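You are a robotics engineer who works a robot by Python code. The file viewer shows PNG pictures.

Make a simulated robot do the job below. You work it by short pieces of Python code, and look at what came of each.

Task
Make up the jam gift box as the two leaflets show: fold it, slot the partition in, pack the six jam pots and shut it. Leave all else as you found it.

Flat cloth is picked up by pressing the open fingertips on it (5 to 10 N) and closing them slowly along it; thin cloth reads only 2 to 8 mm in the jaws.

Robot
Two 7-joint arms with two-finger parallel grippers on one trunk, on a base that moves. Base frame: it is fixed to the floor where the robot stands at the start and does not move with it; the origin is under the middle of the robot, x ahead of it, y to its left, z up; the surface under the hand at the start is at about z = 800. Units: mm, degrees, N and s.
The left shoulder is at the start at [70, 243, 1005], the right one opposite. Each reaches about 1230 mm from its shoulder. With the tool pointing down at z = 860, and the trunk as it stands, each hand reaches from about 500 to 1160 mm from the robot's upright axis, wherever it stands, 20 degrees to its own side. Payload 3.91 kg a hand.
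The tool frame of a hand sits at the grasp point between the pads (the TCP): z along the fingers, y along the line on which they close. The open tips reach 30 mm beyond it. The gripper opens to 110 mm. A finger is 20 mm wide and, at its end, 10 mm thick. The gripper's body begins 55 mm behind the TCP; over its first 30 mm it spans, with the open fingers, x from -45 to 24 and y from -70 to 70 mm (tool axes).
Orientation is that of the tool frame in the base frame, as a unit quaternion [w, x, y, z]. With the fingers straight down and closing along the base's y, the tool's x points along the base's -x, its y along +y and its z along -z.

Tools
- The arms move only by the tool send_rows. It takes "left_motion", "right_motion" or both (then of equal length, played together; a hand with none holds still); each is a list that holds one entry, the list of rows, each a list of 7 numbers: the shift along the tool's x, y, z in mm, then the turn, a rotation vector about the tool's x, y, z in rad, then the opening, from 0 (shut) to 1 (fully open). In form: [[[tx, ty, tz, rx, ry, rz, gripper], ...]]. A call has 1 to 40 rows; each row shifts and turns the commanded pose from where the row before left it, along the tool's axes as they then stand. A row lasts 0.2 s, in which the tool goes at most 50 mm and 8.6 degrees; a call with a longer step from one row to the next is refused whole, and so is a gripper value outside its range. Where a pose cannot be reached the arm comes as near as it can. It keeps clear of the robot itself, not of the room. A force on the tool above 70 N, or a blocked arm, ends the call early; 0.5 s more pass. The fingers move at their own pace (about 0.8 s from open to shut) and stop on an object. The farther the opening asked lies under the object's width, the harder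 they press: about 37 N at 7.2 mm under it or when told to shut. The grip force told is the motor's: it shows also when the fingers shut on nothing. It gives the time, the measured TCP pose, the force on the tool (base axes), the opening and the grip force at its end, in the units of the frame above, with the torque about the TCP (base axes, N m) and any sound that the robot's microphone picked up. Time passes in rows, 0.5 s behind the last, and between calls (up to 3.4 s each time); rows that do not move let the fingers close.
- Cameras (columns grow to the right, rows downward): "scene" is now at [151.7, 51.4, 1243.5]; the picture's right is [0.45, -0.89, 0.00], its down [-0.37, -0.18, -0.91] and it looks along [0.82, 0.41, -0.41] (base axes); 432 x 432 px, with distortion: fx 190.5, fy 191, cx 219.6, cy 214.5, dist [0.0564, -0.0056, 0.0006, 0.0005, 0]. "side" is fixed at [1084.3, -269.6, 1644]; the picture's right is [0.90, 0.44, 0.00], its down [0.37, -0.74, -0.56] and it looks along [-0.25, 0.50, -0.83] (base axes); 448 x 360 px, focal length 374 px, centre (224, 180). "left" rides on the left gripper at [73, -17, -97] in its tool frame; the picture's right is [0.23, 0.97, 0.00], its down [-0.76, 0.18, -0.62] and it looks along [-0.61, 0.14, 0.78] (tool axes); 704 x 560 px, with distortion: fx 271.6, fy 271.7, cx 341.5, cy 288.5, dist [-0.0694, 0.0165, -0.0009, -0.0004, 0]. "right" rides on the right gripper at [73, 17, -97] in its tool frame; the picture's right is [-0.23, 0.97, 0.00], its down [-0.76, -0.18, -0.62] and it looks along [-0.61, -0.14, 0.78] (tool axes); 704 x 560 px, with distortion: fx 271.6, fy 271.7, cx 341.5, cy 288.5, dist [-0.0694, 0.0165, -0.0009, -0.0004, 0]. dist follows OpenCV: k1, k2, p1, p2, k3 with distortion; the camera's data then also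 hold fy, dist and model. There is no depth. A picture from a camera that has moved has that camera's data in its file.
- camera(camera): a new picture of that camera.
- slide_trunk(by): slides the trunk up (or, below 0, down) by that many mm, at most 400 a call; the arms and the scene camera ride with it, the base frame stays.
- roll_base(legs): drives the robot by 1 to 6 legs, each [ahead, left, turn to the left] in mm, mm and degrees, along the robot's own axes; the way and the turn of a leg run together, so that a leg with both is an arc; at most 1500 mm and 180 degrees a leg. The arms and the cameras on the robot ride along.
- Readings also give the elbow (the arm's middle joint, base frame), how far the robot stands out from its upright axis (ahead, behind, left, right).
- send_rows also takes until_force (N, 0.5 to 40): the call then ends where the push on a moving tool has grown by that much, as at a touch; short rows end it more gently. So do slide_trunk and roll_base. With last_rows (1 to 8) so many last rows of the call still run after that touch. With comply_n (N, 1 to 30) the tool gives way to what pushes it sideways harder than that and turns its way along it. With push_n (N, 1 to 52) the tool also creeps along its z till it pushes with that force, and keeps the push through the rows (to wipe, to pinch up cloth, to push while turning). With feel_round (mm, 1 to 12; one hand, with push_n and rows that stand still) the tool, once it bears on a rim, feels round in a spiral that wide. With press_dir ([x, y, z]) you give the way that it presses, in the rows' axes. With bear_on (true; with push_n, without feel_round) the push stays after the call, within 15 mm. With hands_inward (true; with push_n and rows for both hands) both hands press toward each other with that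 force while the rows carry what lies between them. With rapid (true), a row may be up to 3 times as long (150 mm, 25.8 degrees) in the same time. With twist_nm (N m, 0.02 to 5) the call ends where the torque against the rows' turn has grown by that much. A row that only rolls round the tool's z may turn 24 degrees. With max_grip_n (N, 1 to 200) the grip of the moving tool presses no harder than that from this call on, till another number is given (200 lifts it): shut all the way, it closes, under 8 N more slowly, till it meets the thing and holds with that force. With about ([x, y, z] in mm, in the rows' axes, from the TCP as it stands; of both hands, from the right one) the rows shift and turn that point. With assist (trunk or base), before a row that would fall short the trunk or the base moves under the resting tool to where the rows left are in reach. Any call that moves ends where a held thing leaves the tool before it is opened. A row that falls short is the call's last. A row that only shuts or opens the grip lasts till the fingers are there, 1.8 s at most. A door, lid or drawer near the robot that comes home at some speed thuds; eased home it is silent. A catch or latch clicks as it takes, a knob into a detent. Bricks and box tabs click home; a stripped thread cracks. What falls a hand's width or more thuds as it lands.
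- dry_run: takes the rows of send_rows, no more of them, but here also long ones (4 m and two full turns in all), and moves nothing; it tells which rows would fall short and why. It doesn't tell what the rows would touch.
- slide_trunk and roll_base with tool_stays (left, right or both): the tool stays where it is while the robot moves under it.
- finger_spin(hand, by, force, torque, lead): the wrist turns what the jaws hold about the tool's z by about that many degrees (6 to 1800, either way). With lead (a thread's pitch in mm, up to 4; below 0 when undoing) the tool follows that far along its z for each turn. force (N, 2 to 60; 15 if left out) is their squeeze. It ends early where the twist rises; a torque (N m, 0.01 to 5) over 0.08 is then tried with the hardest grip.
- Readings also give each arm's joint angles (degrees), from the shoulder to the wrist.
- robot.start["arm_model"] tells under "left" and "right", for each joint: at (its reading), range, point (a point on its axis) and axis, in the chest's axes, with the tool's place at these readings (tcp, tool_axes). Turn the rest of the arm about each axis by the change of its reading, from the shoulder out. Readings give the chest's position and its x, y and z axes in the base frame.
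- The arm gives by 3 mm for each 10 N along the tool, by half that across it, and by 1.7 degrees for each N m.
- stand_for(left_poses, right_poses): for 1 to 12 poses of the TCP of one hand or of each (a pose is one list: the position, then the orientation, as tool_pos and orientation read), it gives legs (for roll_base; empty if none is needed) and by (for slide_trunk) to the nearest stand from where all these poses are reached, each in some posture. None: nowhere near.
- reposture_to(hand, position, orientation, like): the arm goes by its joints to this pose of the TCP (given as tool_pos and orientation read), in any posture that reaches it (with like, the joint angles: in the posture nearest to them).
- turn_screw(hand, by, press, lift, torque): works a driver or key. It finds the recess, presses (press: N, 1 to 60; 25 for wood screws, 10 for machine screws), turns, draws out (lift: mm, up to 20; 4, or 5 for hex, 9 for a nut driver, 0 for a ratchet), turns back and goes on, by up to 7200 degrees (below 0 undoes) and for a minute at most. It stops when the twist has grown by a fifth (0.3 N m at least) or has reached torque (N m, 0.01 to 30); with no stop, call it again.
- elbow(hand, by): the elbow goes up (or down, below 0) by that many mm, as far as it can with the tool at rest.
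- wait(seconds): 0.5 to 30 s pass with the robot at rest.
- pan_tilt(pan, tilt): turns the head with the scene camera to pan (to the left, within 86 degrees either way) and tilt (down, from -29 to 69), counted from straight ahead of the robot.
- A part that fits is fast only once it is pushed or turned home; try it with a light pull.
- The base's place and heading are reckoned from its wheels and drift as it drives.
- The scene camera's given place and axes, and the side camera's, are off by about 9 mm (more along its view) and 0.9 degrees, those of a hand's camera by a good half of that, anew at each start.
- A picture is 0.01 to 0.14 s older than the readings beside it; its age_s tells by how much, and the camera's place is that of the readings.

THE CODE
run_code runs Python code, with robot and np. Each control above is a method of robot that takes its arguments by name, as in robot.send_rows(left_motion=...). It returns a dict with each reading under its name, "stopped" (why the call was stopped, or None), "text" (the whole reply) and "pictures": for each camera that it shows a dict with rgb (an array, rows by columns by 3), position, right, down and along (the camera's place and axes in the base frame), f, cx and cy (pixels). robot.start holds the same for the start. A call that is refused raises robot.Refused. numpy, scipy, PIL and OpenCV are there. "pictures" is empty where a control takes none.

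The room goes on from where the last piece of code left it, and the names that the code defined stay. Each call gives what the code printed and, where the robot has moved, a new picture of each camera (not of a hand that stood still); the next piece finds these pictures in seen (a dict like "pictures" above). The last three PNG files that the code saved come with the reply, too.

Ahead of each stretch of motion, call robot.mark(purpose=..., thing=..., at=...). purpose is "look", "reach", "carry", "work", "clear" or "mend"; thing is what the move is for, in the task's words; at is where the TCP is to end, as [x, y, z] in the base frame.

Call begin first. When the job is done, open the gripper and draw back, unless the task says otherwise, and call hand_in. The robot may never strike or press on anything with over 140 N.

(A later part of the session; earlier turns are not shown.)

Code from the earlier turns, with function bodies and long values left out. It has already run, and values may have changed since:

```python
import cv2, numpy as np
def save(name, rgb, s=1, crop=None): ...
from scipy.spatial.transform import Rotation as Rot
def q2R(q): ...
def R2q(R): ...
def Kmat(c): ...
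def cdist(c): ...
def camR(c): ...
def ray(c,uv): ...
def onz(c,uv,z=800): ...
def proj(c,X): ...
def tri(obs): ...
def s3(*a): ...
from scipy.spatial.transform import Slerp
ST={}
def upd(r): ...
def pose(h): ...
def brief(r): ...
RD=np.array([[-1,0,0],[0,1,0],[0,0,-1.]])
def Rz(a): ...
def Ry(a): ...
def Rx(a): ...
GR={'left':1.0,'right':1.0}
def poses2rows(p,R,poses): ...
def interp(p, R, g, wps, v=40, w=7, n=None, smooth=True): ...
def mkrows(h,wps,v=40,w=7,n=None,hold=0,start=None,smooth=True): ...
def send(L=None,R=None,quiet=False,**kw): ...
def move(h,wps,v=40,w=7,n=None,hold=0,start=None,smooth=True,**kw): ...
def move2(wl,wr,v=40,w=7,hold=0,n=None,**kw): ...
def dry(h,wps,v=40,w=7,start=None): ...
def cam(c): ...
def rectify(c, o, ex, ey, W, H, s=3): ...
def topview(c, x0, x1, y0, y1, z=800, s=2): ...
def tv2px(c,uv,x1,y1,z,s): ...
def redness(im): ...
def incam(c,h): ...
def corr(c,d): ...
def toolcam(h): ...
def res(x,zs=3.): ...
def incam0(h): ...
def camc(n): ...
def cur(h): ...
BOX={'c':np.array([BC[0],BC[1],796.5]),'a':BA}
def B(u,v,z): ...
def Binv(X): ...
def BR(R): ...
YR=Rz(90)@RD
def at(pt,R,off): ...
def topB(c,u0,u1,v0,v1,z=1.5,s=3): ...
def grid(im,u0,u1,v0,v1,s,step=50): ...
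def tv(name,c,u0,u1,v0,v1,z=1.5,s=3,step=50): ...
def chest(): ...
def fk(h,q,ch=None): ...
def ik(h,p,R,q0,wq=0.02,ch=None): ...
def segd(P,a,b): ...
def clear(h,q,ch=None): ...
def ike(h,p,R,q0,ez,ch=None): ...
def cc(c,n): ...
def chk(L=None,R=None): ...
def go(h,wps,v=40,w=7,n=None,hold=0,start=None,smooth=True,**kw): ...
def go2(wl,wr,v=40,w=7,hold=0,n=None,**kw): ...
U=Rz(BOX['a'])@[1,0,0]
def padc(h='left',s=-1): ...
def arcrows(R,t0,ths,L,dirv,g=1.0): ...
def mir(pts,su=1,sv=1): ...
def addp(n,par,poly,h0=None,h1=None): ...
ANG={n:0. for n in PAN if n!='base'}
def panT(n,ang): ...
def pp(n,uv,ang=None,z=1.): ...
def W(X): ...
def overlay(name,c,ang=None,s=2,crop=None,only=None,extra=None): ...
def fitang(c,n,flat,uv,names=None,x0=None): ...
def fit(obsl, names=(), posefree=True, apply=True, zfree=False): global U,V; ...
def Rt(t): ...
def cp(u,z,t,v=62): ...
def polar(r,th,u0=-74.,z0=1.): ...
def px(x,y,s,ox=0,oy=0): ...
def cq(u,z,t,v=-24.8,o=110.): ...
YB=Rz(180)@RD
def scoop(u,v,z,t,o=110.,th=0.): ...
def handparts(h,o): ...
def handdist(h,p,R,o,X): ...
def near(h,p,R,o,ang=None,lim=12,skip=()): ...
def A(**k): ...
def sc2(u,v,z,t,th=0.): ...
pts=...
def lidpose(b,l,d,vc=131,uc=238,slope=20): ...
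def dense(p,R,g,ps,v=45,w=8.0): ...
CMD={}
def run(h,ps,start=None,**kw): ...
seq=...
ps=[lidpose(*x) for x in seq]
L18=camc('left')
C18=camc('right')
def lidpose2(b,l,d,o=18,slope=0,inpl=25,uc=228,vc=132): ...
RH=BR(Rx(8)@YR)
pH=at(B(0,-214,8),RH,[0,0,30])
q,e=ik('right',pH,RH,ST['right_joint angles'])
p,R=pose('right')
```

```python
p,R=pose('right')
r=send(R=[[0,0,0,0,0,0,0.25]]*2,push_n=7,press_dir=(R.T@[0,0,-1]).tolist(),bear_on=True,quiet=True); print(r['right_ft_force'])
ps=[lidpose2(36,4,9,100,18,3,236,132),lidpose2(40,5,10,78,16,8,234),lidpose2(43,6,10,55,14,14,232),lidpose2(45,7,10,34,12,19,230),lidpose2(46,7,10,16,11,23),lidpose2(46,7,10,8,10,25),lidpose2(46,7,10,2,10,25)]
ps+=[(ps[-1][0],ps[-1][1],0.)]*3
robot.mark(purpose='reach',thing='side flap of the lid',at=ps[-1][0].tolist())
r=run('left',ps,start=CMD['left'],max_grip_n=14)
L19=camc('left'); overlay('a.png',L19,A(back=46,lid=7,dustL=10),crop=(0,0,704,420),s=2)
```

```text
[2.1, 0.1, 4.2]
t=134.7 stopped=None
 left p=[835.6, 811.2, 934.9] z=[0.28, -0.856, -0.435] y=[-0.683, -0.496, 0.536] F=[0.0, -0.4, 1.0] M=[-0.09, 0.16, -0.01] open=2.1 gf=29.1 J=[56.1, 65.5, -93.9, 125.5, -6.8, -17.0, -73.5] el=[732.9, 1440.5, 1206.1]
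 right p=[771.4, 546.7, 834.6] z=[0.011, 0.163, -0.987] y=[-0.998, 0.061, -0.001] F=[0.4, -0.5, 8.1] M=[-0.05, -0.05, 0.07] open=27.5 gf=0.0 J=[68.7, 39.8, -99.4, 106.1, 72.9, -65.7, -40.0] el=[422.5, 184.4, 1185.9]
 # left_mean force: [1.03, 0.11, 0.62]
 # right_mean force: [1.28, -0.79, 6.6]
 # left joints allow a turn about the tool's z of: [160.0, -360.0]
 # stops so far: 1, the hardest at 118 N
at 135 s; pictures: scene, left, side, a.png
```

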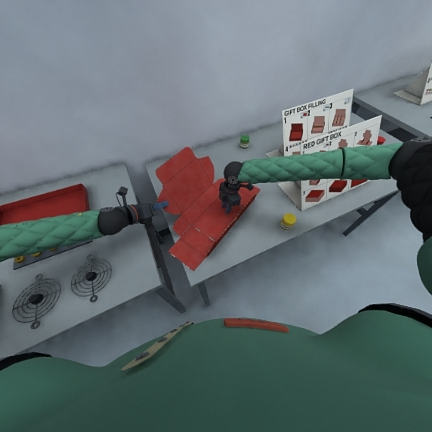

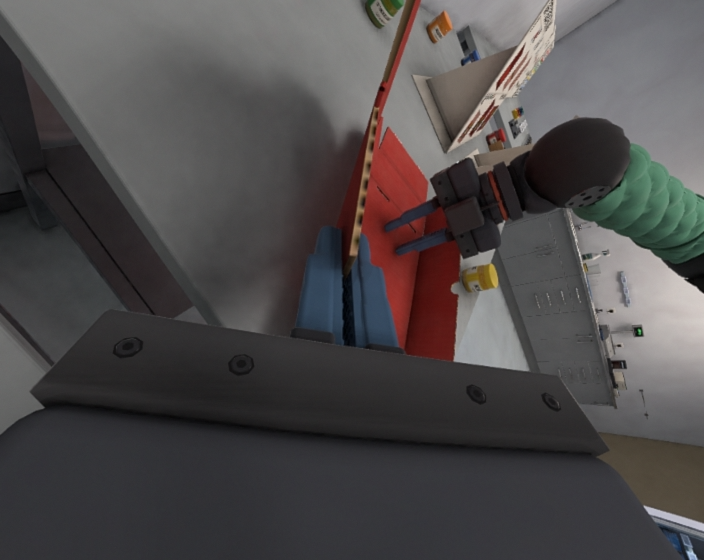

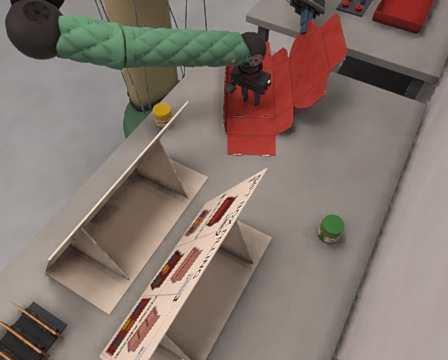

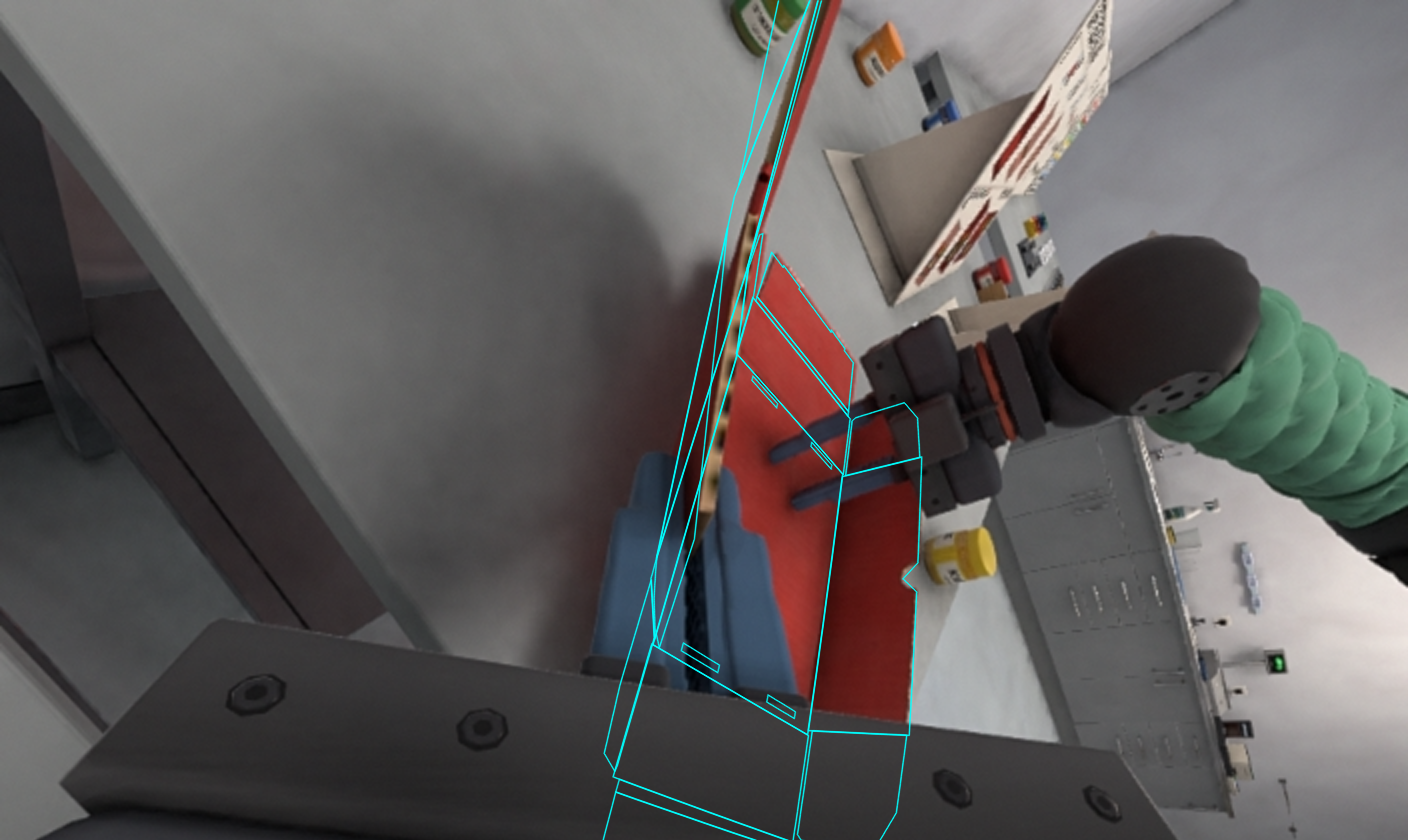

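```python
p,R=CMD['left']; piv=B(-2,-55,0)
angs=-np.array([1.5,4.5,9,14,19,24,28.5,32,34.8,36])
ps=[(piv+Rz(a)@(p-piv),Rz(a)@R,0.) for a in angs]
robot.mark(purpose='carry',thing='box',at=ps[-1][0].tolist())
r=run('left',ps,start=CMD['left'])
BOX['c']=piv+Rz(-35)@(BOX['c']-piv); BOX['a']-=35
C19=camc('right'); overlay('a.png',C19,A(back=46,lid=7,dustL=10),crop=(0,0,704,420),s=2)
```

```text
t=137.0 stopped=None
 left p=[982.9, 722.0, 935.7] z=[-0.272, -0.856, -0.439] y=[-0.845, -0.006, 0.535] F=[0.8, 1.8, 1.1] M=[0.18, 0.2, -0.18] open=2.7 gf=15.9 J=[85.0, 46.7, -119.0, 93.2, -4.2, 31.7, -73.9] el=[857.7, 1272.3, 1299.2]
 right p=[771.4, 546.8, 834.7] z=[0.009, 0.162, -0.987] y=[-0.998, 0.061, 0.001] F=[0.8, 0.1, 7.4] M=[-0.03, -0.01, -0.05] open=27.8 gf=0.3 J=[68.8, 39.8, -99.4, 106.4, 72.7, -65.9, -39.6] el=[425.7, 183.9, 1185.6]
 # left joints allow a turn about the tool's z of: [130.0, -270.0]
 # stops so far: 1, the hardest at 118 N
at 137 s; pictures: scene, left, side, a.png
```

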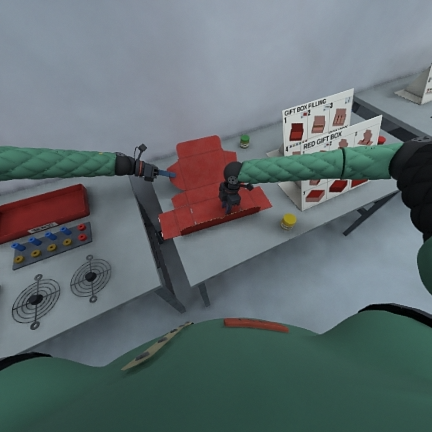

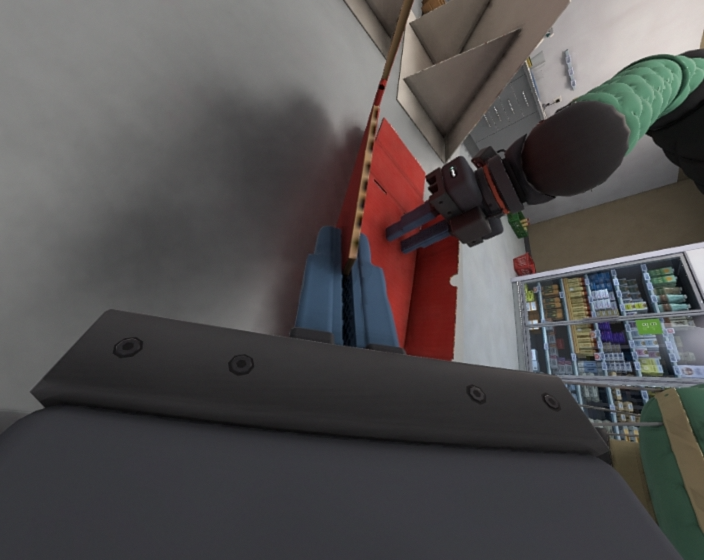

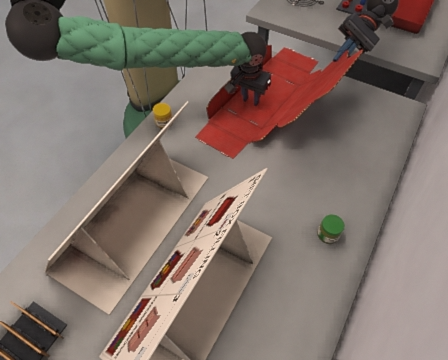

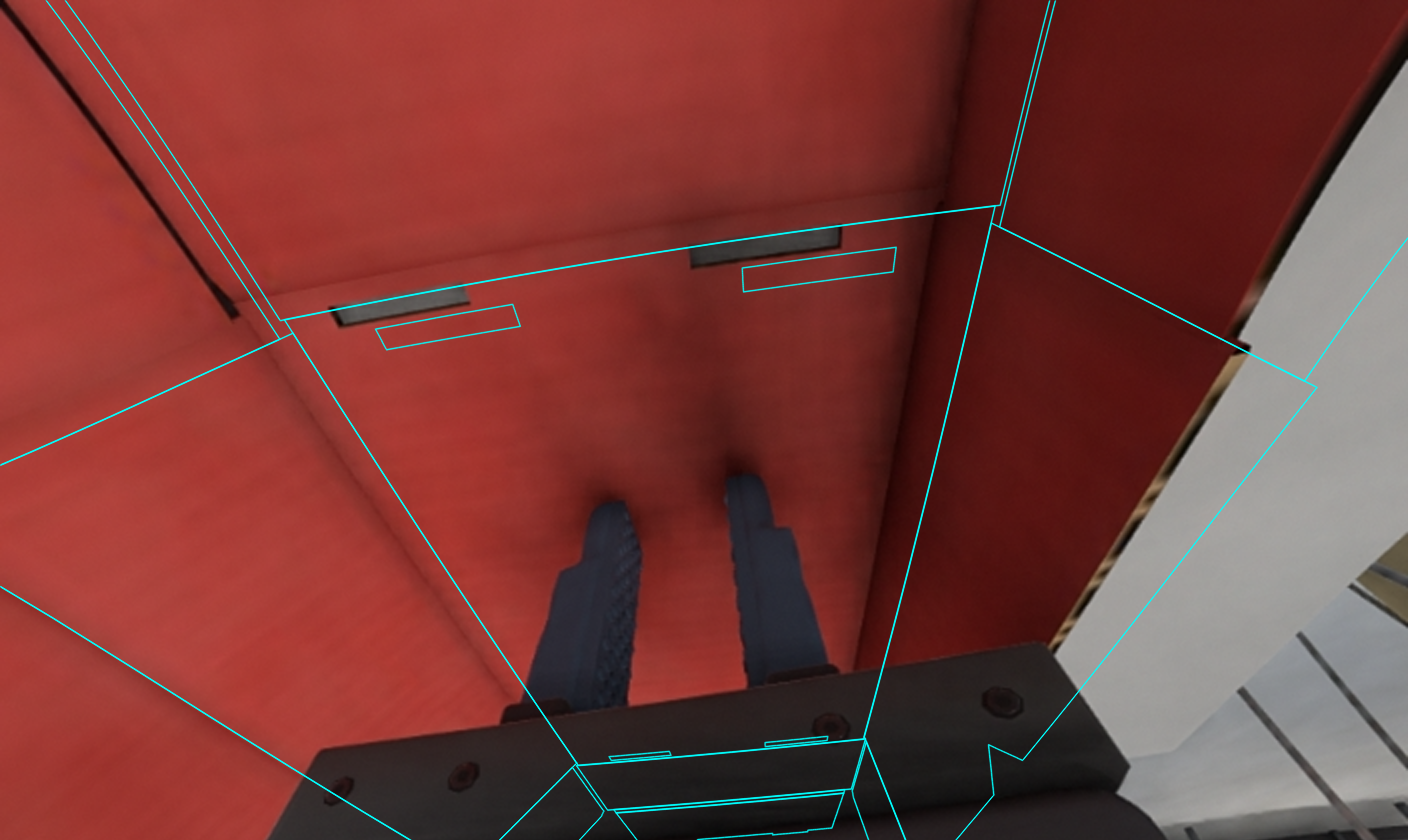

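```python
fit([(C19,'base',(54,-111),px(329,307,2)),(C19,'base',(23.5,-106.3),px(470,304,2)),(C19,'base',(-23.5,-106.3),px(692,269,2)),(C19,'base',(-54,-106.3),px(842,247,2)),(C19,'front',(-142,-113),px(1246,351,2))],['front'])
print(BOX)
RH=BR(Rx(8)@YR); pH=at(B(0,-213,9),RH,[0,0,30])
q,e=ik('right',pH,RH,ST['right_joint angles']); print(clear('right',q))
p,R=pose('right')
robot.mark(purpose='reach',thing='right side panel of the box',at=(pH-[0,0,6]).tolist())
r=go('right',[(p+[0,-8,14],R,0.35),(pH+[0,10,10],RH,1.0),(pH,RH,1.0)],v=35)
print(clear('right',ST['right_joint angles']))
C20=camc('right'); overlay('a.png',C20,A(back=46,lid=7,dustL=10),crop=(0,0,704,420),s=2)
```

```text
shift [ 8.37 -7.33 -0.06 -0.  ] {'front': 85.1} res [2.4 0.6 0.5 1.3 0.1]
{'c': array([790.82, 589.89, 801.  ]), 'a': np.float64(-9.291041229510546)}
{'upper': 355, 'fore': 37, 'hand': 44}
t=139.7 stopped=None
 left p=[983.2, 721.6, 936.9] z=[-0.276, -0.857, -0.436] y=[-0.842, -0.004, 0.54] F=[0.6, 0.2, 1.7] M=[-0.14, 0.18, 0.06] open=2.7 gf=16.0 J=[84.7, 46.7, -118.7, 93.0, -4.0, 32.0, -73.9] el=[856.9, 1274.2, 1294.8]
 right p=[756.8, 373.8, 834.9] z=[0.02, 0.143, -0.99] y=[-0.987, 0.161, 0.003] F=[0.2, -0.4, -0.7] M=[0.03, 0.0, 0.03] open=110.0 gf=0.0 J=[69.4, 51.3, -98.2, 101.6, 78.0, -64.0, -51.2] el=[337.1, 133.8, 1215.9]
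 # right joints allow a turn about the tool's z of: [230.0, -120.0]
 # stops so far: 1, the hardest at 118 N
{'upper': 359, 'fore': 36, 'hand': 40}
at 140 s; pictures: scene, right, side, a.png
```

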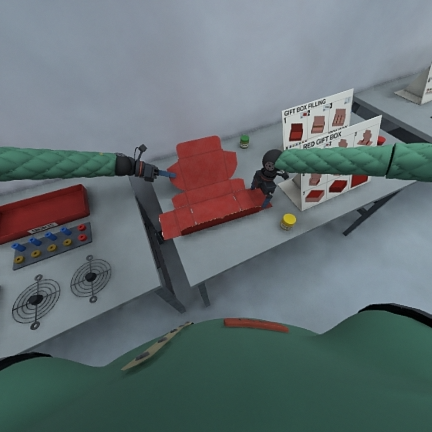

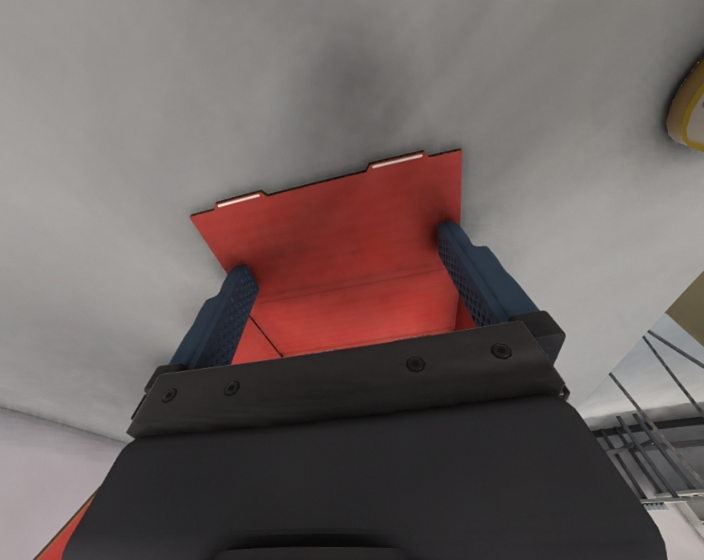

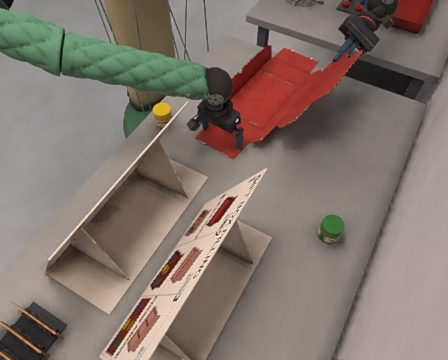

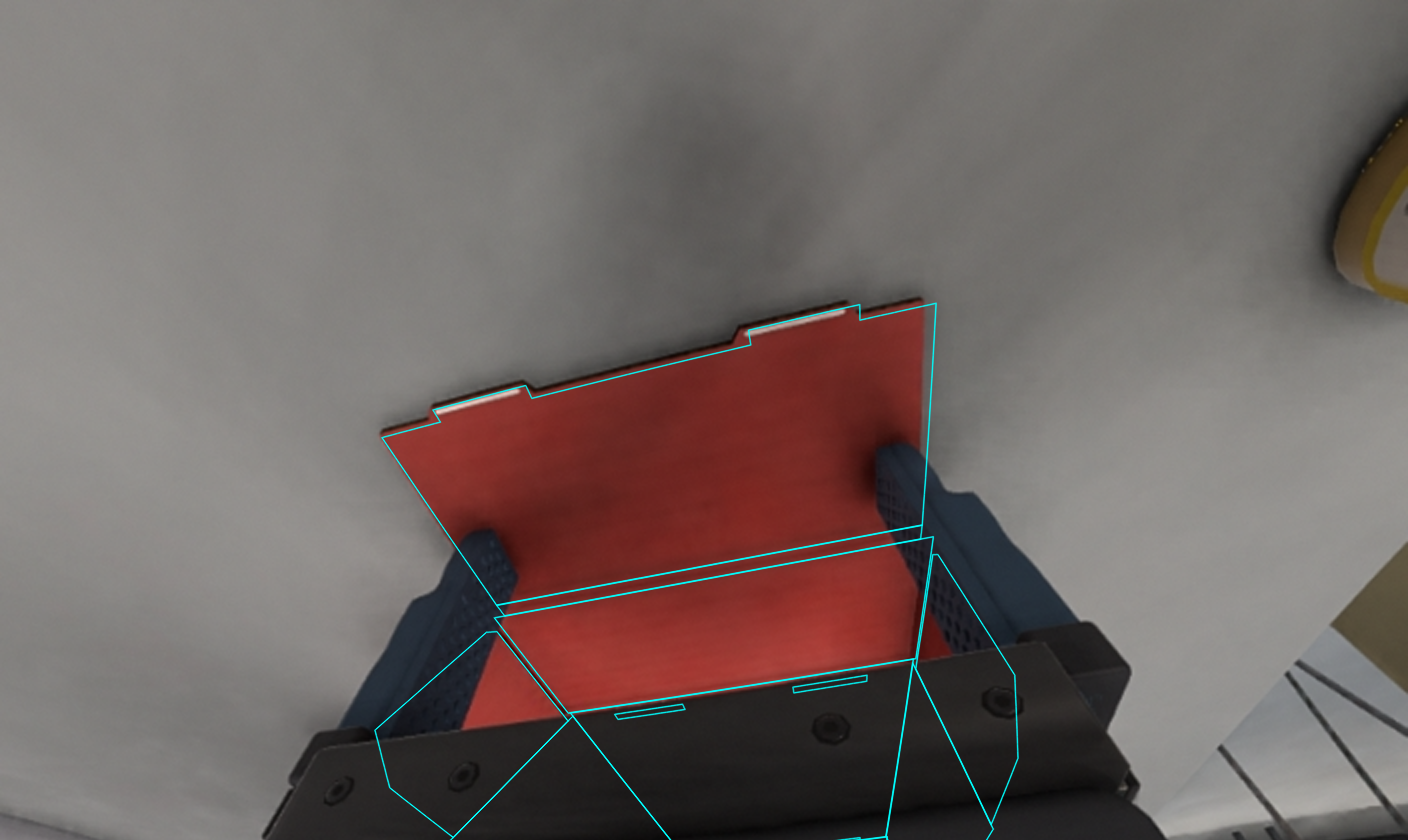

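```python
BOX['c']=B(1.5,0,0)
p,R=pose('right')
robot.mark(purpose='work',thing='back wall and lid of the box',at=lidpose2(133,14,13)[0].tolist())
r=move('right',[(p-[0,0,8],R)],v=2,smooth=False,until_force=3,quiet=True); print(r['stopped'],Binv(pose('right')[0]))
r=send(R=[[0,0,0,0,0,0,1.]]*4,push_n=24,press_dir=(R.T@[0,0,-1]).tolist(),bear_on=True,quiet=True); print(r['right_ft_force'])
print(Binv(pose('left')[0]),Binv(lidpose2(46,7,10,2,10,25)[0]))
seq=[(47,7,10,14,10),(52,8,11,18,9),(59,10,12,18,8),(66,11,13,18,6),(73,12,13,18,4),(80,13,13,18,2),(88,13,13,18,0),(96,13,13),(104,13,13),(111,13,13),(118,14,13),(124,14,13),(129,14,13),(132,14,13),(133,14,13),(132,14,13),(128,13,12),(122,12,11),(115,10,10),(108,9,10),(101,7,9),(94,5,8),(88,4,8),(84,4,8)]
ps=[lidpose2(*x) for x in seq]
r=run('left',ps,max_grip_n=200)
ANG.update(back=88,lid=4,dustL=8)
L20=camc('left'); D20=camc('side'); C20=camc('right')
overlay('a.png',L20,crop=(0,0,704,420),s=2); overlay('b.png',D20,crop=(150,0,400,200),s=5)
```

```text
stopped in row 3 (right hand): the force on the tool changed by as much as was asked; the commanded pose now lies on the row's line, as far along as the tool got [  -0.72 -218.64   33.7 ]
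[-6.9, 1.4, 25.2]
[166.25 161.2  136.1 ] [172.65 158.62 134.37]
t=147.7 stopped=None
 left p=[889.6, 733.9, 966.4] z=[-0.16, -0.892, -0.423] y=[-0.986, 0.161, 0.033] F=[0.3, -0.1, 0.1] M=[-0.04, 0.01, -0.02] open=18.4 gf=0.0 J=[80.6, 54.5, -112.8, 109.9, -15.9, 15.4, -96.9] el=[820.7, 1341.7, 1281.6]
 right p=[754.7, 374.4, 833.9] z=[0.021, 0.136, -0.991] y=[-0.987, 0.158, 0.001] F=[-7.1, 0.2, 24.3] M=[-0.12, 0.03, 0.05] open=109.7 gf=0.1 J=[69.0, 50.9, -98.0, 100.9, 77.7, -63.9, -51.5] el=[335.3, 134.0, 1212.4]
 # left joints allow a turn about the tool's z of: [110.0, -330.0]
 # stops so far: 1, the hardest at 118 N
at 148 s; pictures: scene, left, side, a.png, b.png
```

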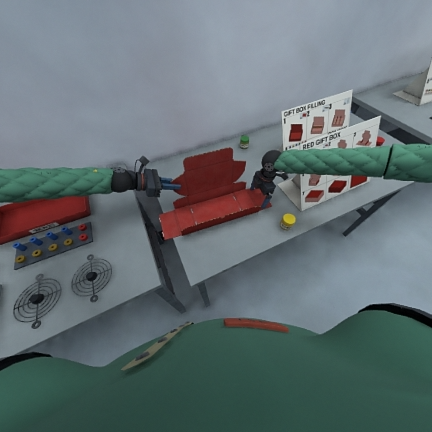

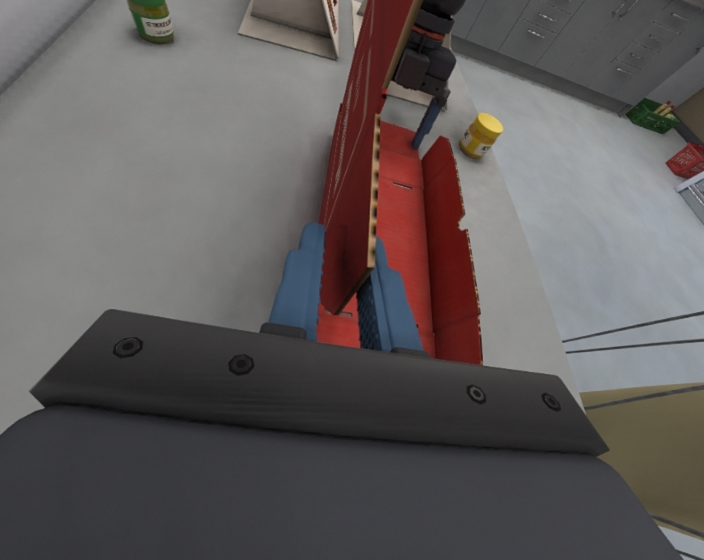

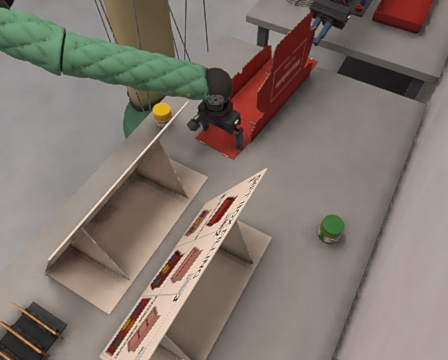

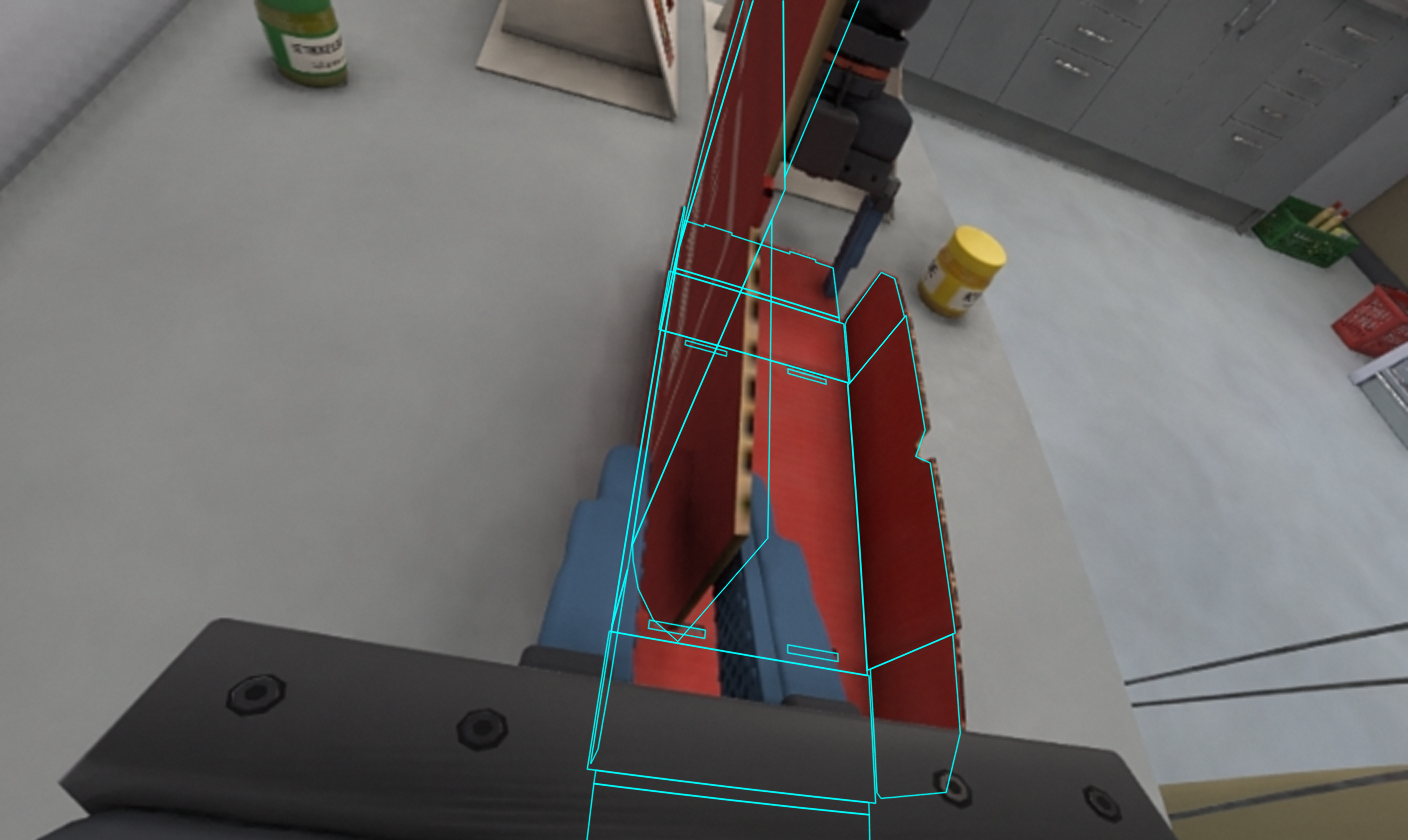

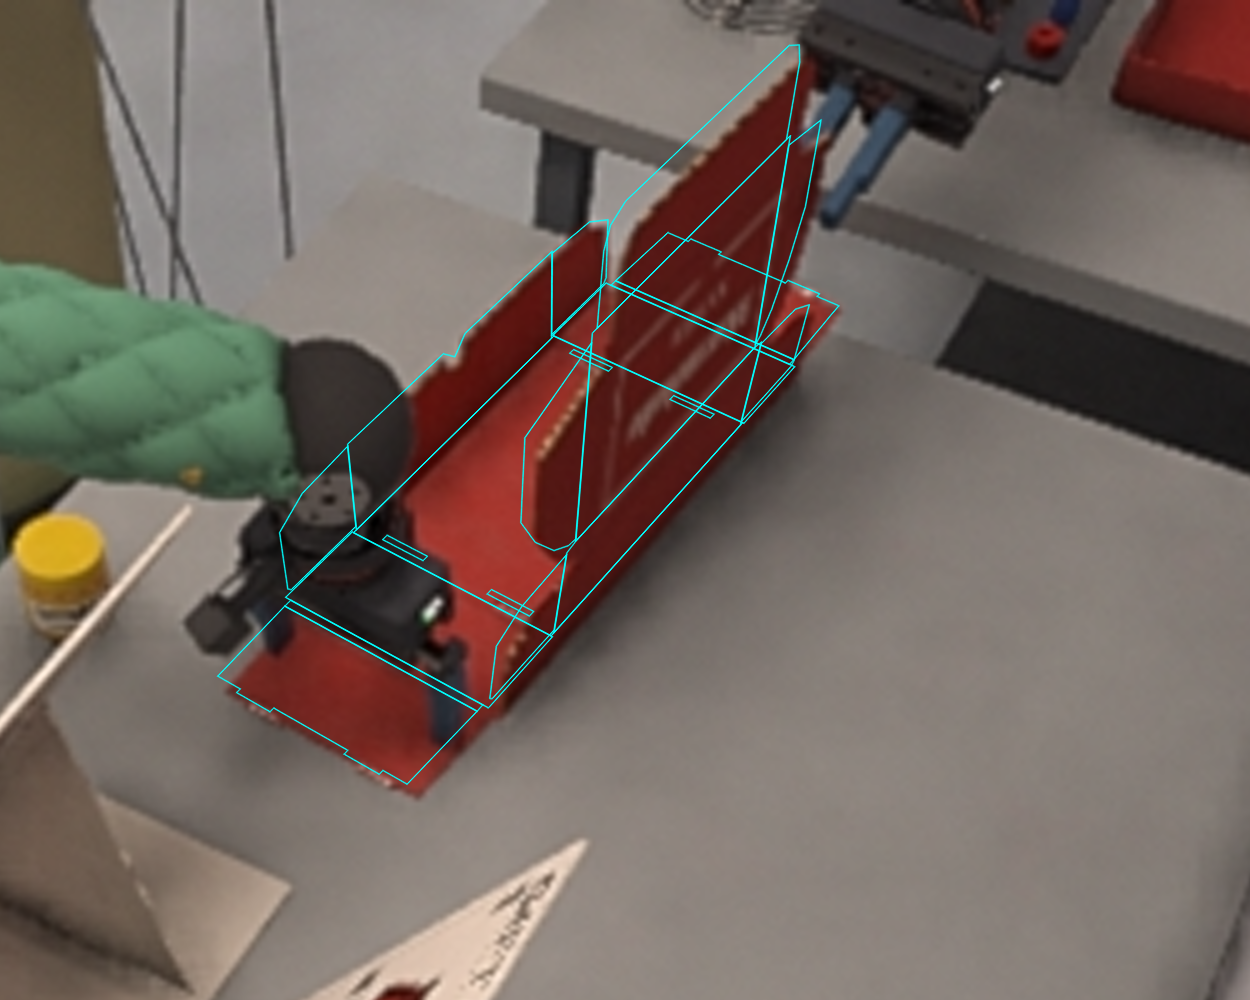

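```python
fit([(L20,'front',(-142,113),px(960,632,2)),(L20,'front',(-142,-12),px(929,430,2)),(L20,'front',(-142,12),px(935,462,2)),(L20,'feR',(-125.5,-183),px(881,269,2)),(L20,'inR',(-69,-259),px(833,266,2)),(L20,'base',(54,111),px(650,626,2)),
     (L20,'lid',(290,104),px(770,183,2)),(L20,'dustL',(263,165),px(742,537,2)),(L20,'beR',(126,-183),px(684,206,2))],['front','back','lid','dustL'])
TIP=np.array([(x,y,z) for x in(-10,10) for (y,z) in((-10,26),(-8.5,29),(-6,30),(6,30),(8.5,29),(10,26))],float)
def stick(n,uv,Rr,ang,gap=0.,g=0.):
    # closed fingertips against the outer face of panel n at flat point uv
    Rp,_=panT(n,ang); nrm=Rz(BOX['a'])@Rp@np.array([0,0,-1.]); X=W(pp(n,uv,ang))[0]+nrm*(1+gap)
    C=TIP@Rr.T; d=C@nrm; wgt=np.exp(-(d-d.min())/1.5); c=(C*wgt[:,None]).sum(0)/wgt.sum(); c=c+nrm*(d.min()-c@nrm)
    return (X-c,Rr,g)
def SR(t,az=0): return BR(Rz(az)@Rx(-t)@RD)
RB=BR(Rx(10)@YR); pB=at(B(-12,-68,4),RB,[0,0,30])
print('holder',near('right',pB,RB,70,lim=15,skip=('base',)))
for th in(0,45,90,115,137):
    a=A(feL=th); s=stick('feL',(-74-24,113+50),SR(45,-10*th/137),a); print('front',th,Binv(s[0]+30*s[1][:,2]),near('left',s[0],s[1],0,a,8))
for th in(0,30,60,90,115,137):
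    a=A(feL=92,beL=th); s=stick('beL',(74+22,113+50),SR(52,22*(th/137)**2),a); print('back',th,Binv(s[0]+30*s[1][:,2]),near('left',s[0],s[1],0,a,12))
```

```text
shift [ 0.05 -0.81  0.29 -0.  ] {'front': 82.4, 'back': 89.2, 'lid': 0.9, 'dustL': 5.8} res [0.2 0.3 0.6 1.5 1.  0.8 0.5 0.2 0.1]
holder [('front', 'fin+', 14.8), ('lid', 'body', 14.9), ('dustR', 'body', 14.9)]
front 0 [-88.91 164.57  20.26] [('feL', 'tip+', -0.0), ('feL', 'tip-', -1.5), ('feL', 'fin+', 6.4), ('feL', 'fin-', -0.5)]
front 45 [-52.83 154.56  22.2 ] [('feL', 'tip+', 5.5), ('feL', 'tip-', 1.0)]
front 90 [-33.46 120.41  24.54] [('feL', 'tip+', 6.6), ('feL', 'tip-', 0.6)]
front 115 [-21.44  96.68  24.17] [('feL', 'tip+', 5.9), ('feL', 'tip-', 1.1)]
front 137 [-31.65  80.31  22.91] [('feL', 'tip+', 4.9), ('feL', 'tip-', 1.4)]
back 0 [ 85.43 161.99  21.54] [('beL', 'tip+', 0.9), ('beL', 'tip-', 0.7), ('beL', 'fin+', 6.6), ('beL', 'fin-', -0.3)]
back 30 [ 60.54 160.68  16.56] [('beL', 'tip+', 3.4), ('beL', 'tip-', 0.3), ('beL', 'fin-', 10.3), ('outL', 'tip+', 7.7)]
back 60 [ 41.44 143.87  16.51] [('beL', 'tip+', 4.7), ('beL', 'tip-', 0.2), ('outL', 'tip+', 7.8), ('inL', 'body', 11.1), ('dustL', 'body', 7.6)]
back 90 [ 31.56 120.03  16.62] [('base', 'tip+', 11.5), ('beL', 'tip+', 5.4), ('beL', 'tip-', 0.1), ('outL', 'tip+', 7.8), ('inL', 'body', 11.2), ('dustL', 'body', -1.6), ('dustL', 'housing', 10.9)]
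back 115 [19.46 95.18 16.59] [('base', 'tip+', 7.7), ('feL', 'tip+', 10.4), ('beL', 'tip+', 5.4), ('beL', 'tip-', 0.1), ('inL', 'body', 11.2)]
back 137 [28.43 77.36 16.45] [('base', 'tip+', 7.6), ('feL', 'fin+', 9.5), ('beL', 'tip+', 5.0), ('beL', 'tip-', 0.1), ('outL', 'body', 11.0), ('topL', 'body', 11.0), ('inL', 'body', 11.0)]
at 148 s; pictures: none, as the robot has not moved
```

```python
def azb(th): return 26*min(1,th/85)
for th in(0,20,40,60,75,90,115,137):
    a=A(feL=92,beL=th); s=stick('beL',(74+24,113+50),SR(53,azb(th)),a); print('back',th,[x for x in near('left',s[0],s[1],0,a,12) if 'tip' not in x[1]])
pl,Rl=CMD['left']; pr,Rr=pose('right')
sF=stick('feL',(-74-24,113+50),SR(45),A(feL=0),gap=9)
w1=pl-45*Rl[:,2]
wl=[(w1,Rl,0.16),(B(-40,215,130),Slerp([0,1],Rot.from_matrix([Rl,SR(45)]))(0.7).as_matrix(),0.0),(sF[0]+B(-5,10,55)-B(0,0,0),SR(45),0.),sF]
wr=[(pr+[0,0,12],Rr,1.0),(pB+[0,-20,14],RB,0.64),(pB,RB,0.64)]
for t in interp(pl,Rl,0.16,wl,40,7): print(np.round(Binv(t[0])),near('left',t[0],t[1],t[2]*110,lim=8))
for t in interp(pr,Rr,1,wr,40,7): print(np.round(Binv(t[0])),near('right',t[0],t[1],t[2]*110,lim=8,skip=('base','inR','outR','topR')))
```

```text
back 0 [('beL', 'fin+', 6.9), ('beL', 'fin-', 0.2)]
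back 20 [('beL', 'fin-', 5.0)]
back 40 [('beL', 'fin-', 10.1), ('inL', 'body', 11.6)]
back 60 [('inL', 'body', 11.2)]
back 75 [('inL', 'body', 11.2)]
back 90 [('inL', 'body', 11.3), ('dustL', 'body', 8.2)]
back 115 [('outL', 'body', 11.4), ('topL', 'body', 11.2), ('inL', 'body', 11.2)]
back 137 [('feL', 'fin+', 6.6), ('feL', 'fin-', 9.2), ('outL', 'body', 11.1), ('topL', 'body', 11.1), ('inL', 'body', 11.1)]
[ 74. 172. 173.] [('dustL', 'tip+', 3.4), ('dustL', 'fin+', 7.9)]
[ 74. 199. 186.] [('dustL', 'tip+', 4.2)]
[ 63. 202. 181.] [('dustL', 'tip-', 5.4)]
[ 51. 203. 175.] [('dustL', 'tip-', 7.1)]
[ 39. 205. 169.] []
[ 27. 206. 163.] []
[ 15. 208. 157.] []
[  3. 210. 151.] []
[ -9. 211. 145.] []
[-21. 213. 139.] []
[-33. 214. 133.] []
[-46. 213. 126.] []
[-62. 208. 118.] []
[-77. 204. 109.] []
[-93. 199. 101.] []
[-102.  193.   82.] []
[-99. 188.  54.] [('feL', 'tip-', 7.7)]
[-98. 186.  40.] [('feL', 'tip-', 7.1), ('feL', 'fin-', 5.7)]
[  -4. -218.   44.] []
[  -5. -196.   45.] [('dustR', 'body', 7.3)]
[  -6. -165.   46.] []
[  -7. -134.   47.] []
[  -8. -103.   47.] []
[-11. -82.  40.] []
[-12. -73.  34.] []
at 148 s; pictures: none, as the robot has not moved
```

```python
w1=pl-62*Rl[:,2]
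wl=[(w1,Rl,0.16),(B(-40,225,135),Slerp([0,1],Rot.from_matrix([Rl,SR(45)]))(0.7).as_matrix(),0.0),(sF[0]+B(-7,10,55)-B(0,0,0),SR(45),0.),sF]
wr=[(pr+[0,0,12]-5*U,Rr,0.95),(B(-15,-170,48),RB,0.7),(pB+[0,-20,14],RB,0.64),(pB,RB,0.64)]
robot.mark(purpose='reach',thing='front left corner flap of the box',at=sF[0].tolist())
r=go2(wl,wr); CMD['left']=sF[:2]
p,R=pose('right')
r=move('right',[(p-[0,0,8],R)],v=2,smooth=False,until_force=3,quiet=True); print(r['stopped'],Binv(pose('right')[0]))
r=send(R=[[0,0,0,0,0,0,0.64]]*3,push_n=18,press_dir=(R.T@[0,0,-1]).tolist(),bear_on=True,quiet=True); print(r['right_ft_force'])
L21=camc('left'); C21=camc('right')
overlay('a.png',L21,crop=(0,0,704,420),s=2); overlay('b.png',C21,crop=(0,0,704,420),s=2)
```

```text
Traceback (most recent call last):
  File "code65", line 6, in <module>
    r=go2(wl,wr); CMD['left']=sF[:2]
  File "code24", line 15, in go2
    L=mkrows('left',wl,v,w,n,hold); R=mkrows('right',wr,v,w,n,hold); chk(L,R); return send(L,R,**kw)
                                                                     ~~~^^^^^
  File "code24", line 9, in chk
    if 'every row is in reach' not in t: raise RuntimeError(t)
                                         ^^^^^^^^^^^^^^^^^^^^^
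RuntimeError: left hand would fall short: row 16 (row 16: joint 3, 7 at its end (1 is at the shoulder); short by 9.0 mm and 4.0 degrees; another posture of the arm reaches the last pose; with assist the robot looks for a place from which the rows are in reach)
at 148 s; pictures: scene, side
```

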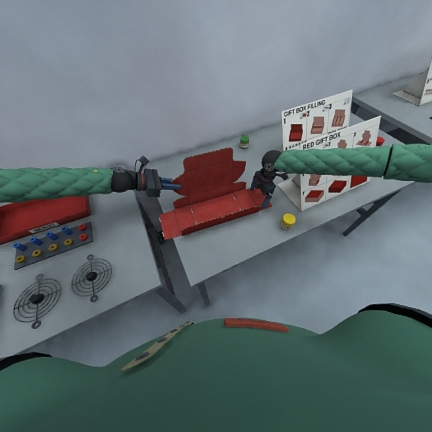

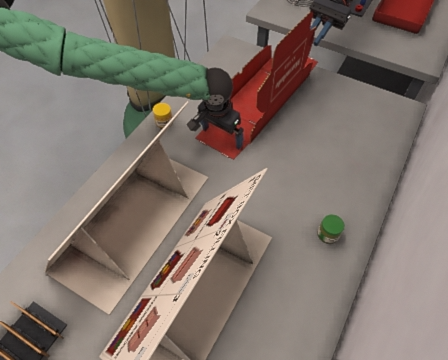

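```python
qc=np.array(ST['left_joint angles'])
w1=pl-70*Rl[:,2]
q1,e=ik('left',w1,Rl,qc); print(q1,e)
pT=sF[0]+B(-8,25,85)-B(0,0,0)
q2,e=ik('left',pT,SR(45),[70,45,-100,120,30,-35,120]); print(q2,e,Binv(pT))
off1=w1-fk('left',q1)[0]
for s in np.linspace(0,1,11):
    a,b,_=fk('left',q1+(q2-q1)*s); print(np.round(Binv(a)),b[:,2],near('left',a,b,0,lim=15))
for s_ in (sF,stick('feL',(-98,163),SR(45,-10),A(feL=137)),stick('beL',(98,163),SR(53),A()),stick('beL',(98,163),SR(53,26),A(beL=137)),(B(0,240,50),SR(30)),(B(0,200,100),SR(60)),(B(0,100,60),SR(0))):
    print(ik('left',s_[0],s_[1],q2))
```

```text
[  83.55   61.16 -113.95  111.34  -16.53   21.26  -96.27] 0.0010706515358788833
[  85.58   58.96 -126.38  130.68   51.2   -17.48  100.44] 0.025019837080435918 [-105.83  210.78  125.28]
[ 75. 223. 197.] [-0.16 -0.89 -0.42] []
[ 63. 213. 197.] [-0.13 -0.91 -0.4 ] []
[ 52. 205. 195.] [-0.1  -0.92 -0.39] [('dustL', 'tip+', 13.3), ('dustL', 'tip-', 13.3)]
[ 40. 200. 191.] [-0.07 -0.92 -0.4 ] []
[ 26. 196. 185.] [-0.04 -0.91 -0.42] []
[ 11. 194. 176.] [-0.02 -0.89 -0.45] []
[ -7. 194. 166.] [-0.01 -0.87 -0.49] []
[-27. 196. 156.] [-0.01 -0.84 -0.54] []
[-50. 199. 145.] [-0.03 -0.8  -0.6 ] []
[-77. 204. 134.] [-0.06 -0.75 -0.65] []
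[-106.  211.  125.] [-0.11 -0.7  -0.71] []
(array([  73.35,   54.02, -120.36,  122.56,   43.48,  -16.08,  103.43]), np.float64(0.006773762525324848))
(array([  75.71,   43.66, -116.55,  110.74,   89.28,  -17.85,   59.1 ]), np.float64(0.049363038871318037))
(array([  93.08,   39.82, -143.35,  101.17,   44.42,   16.19,  117.43]), np.float64(0.018456809538528688))
(array([ 50.94,  47.21, -90.4 , 113.03,  17.22, -28.15, 135.38]), np.float64(0.024357537203605298))
(array([  90.83,   50.24, -133.48,  115.9 ,   73.56,  -21.95,   82.18]), np.float64(0.020795810703025417))
(array([  91.24,   51.4 , -136.81,  114.82,   46.01,   11.95,  108.61]), np.float64(0.013833176501071937))
(array([  91.25,   26.38, -126.99,  108.36,   78.21,  -55.08,   98.69]), np.float64(0.01057762955593923))
at 148 s; pictures: none, as the robot has not moved
```

```python
w1=pl-82*Rl[:,2]
q2,e=ike('left',pT,SR(45),q2,1190); print(q2,e)
robot.mark(purpose='clear',thing='side flap of the lid',at=w1.tolist())
wr=[(pr+[0,0,12]-5*U,Rr,0.95),(B(-15,-170,48),RB,0.7),(pB+[0,-20,14],RB,0.64),(pB,RB,0.64)]
r=go2([(w1,Rl,0.1)],wr,quiet=True)
robot.mark(purpose='reach',thing='front left corner flap of the box',at=sF[0].tolist())
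r=upd(robot.reposture_to(hand='left',position=pT.tolist(),orientation=[float(x) for x in R2q(SR(45))],like=[float(x) for x in q2])); brief(r)
r=go('left',[sF],start=(pT,SR(45)),v=35); CMD['left']=sF[:2]
p,R=pose('right')
r=move('right',[(p-[0,0,8],R)],v=2,smooth=False,until_force=3,quiet=True); print(r['stopped'],Binv(pose('right')[0]))
r=send(R=[[0,0,0,0,0,0,0.64]]*3,push_n=18,press_dir=(R.T@[0,0,-1]).tolist(),bear_on=True,quiet=True); print(r['right_ft_force'])
L21=camc('left'); C21=camc('right')
overlay('a.png',L21,crop=(0,0,704,420),s=2); overlay('b.png',C21,crop=(0,0,704,420),s=2)
```

```text
[ 52.03  63.98 -87.42 130.68  64.9  -32.82  78.22] 0.00016089910134953173
t=154.4 stopped=None
 left p=[721.8, 812.8, 927.1] z=[-0.117, -0.697, -0.707] y=[0.111, 0.699, -0.707] F=[-0.1, -0.3, 0.2] M=[0.0, 0.02, -0.01] open=11.5 gf=0.1 J=[50.5, 63.9, -85.1, 131.6, 64.2, -34.4, 78.8] el=[727.1, 1434.5, 1182.7]
 right p=[771.7, 518.8, 833.6] z=[0.027, 0.165, -0.986] y=[-0.987, 0.159, -0.001] F=[-4.5, -7.3, 22.8] M=[-0.32, 0.18, 0.0] open=71.3 gf=0.1 J=[68.0, 41.9, -98.2, 105.5, 72.9, -65.0, -37.1] el=[404.5, 170.3, 1187.8]
 # stops so far: 1, the hardest at 118 N
t=155.8 stopped=None
 left p=[724.1, 787.7, 842.6] z=[-0.109, -0.702, -0.703] y=[0.11, 0.695, -0.711] F=[0.0, 0.7, 0.4] M=[0.01, 0.03, 0.01] open=0.3 gf=24.9 J=[44.8, 58.1, -85.9, 123.8, 58.7, -30.7, 78.1] el=[729.3, 1399.8, 1129.0]
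 right p=[771.7, 518.8, 833.6] z=[0.029, 0.166, -0.986] y=[-0.987, 0.159, -0.002] F=[-4.1, -6.6, 22.5] M=[-0.28, 0.21, -0.03] open=71.3 gf=0.0 J=[68.0, 42.0, -98.2, 105.6, 72.9, -65.0, -37.1] el=[405.6, 170.8, 1185.4]
 # left joints allow a turn about the tool's z of: [360.0, -150.0]
 # stops so far: 1, the hardest at 118 N
stopped in row 2 (right hand): the force on the tool changed by as much as was asked; the commanded pose now lies on the row's line, as far along as the tool got [ -9.15 -71.66  33.5 ]
[-2.6, -1.4, 17.2]
at 158 s; pictures: scene, right, left, side, a.png, b.png
```

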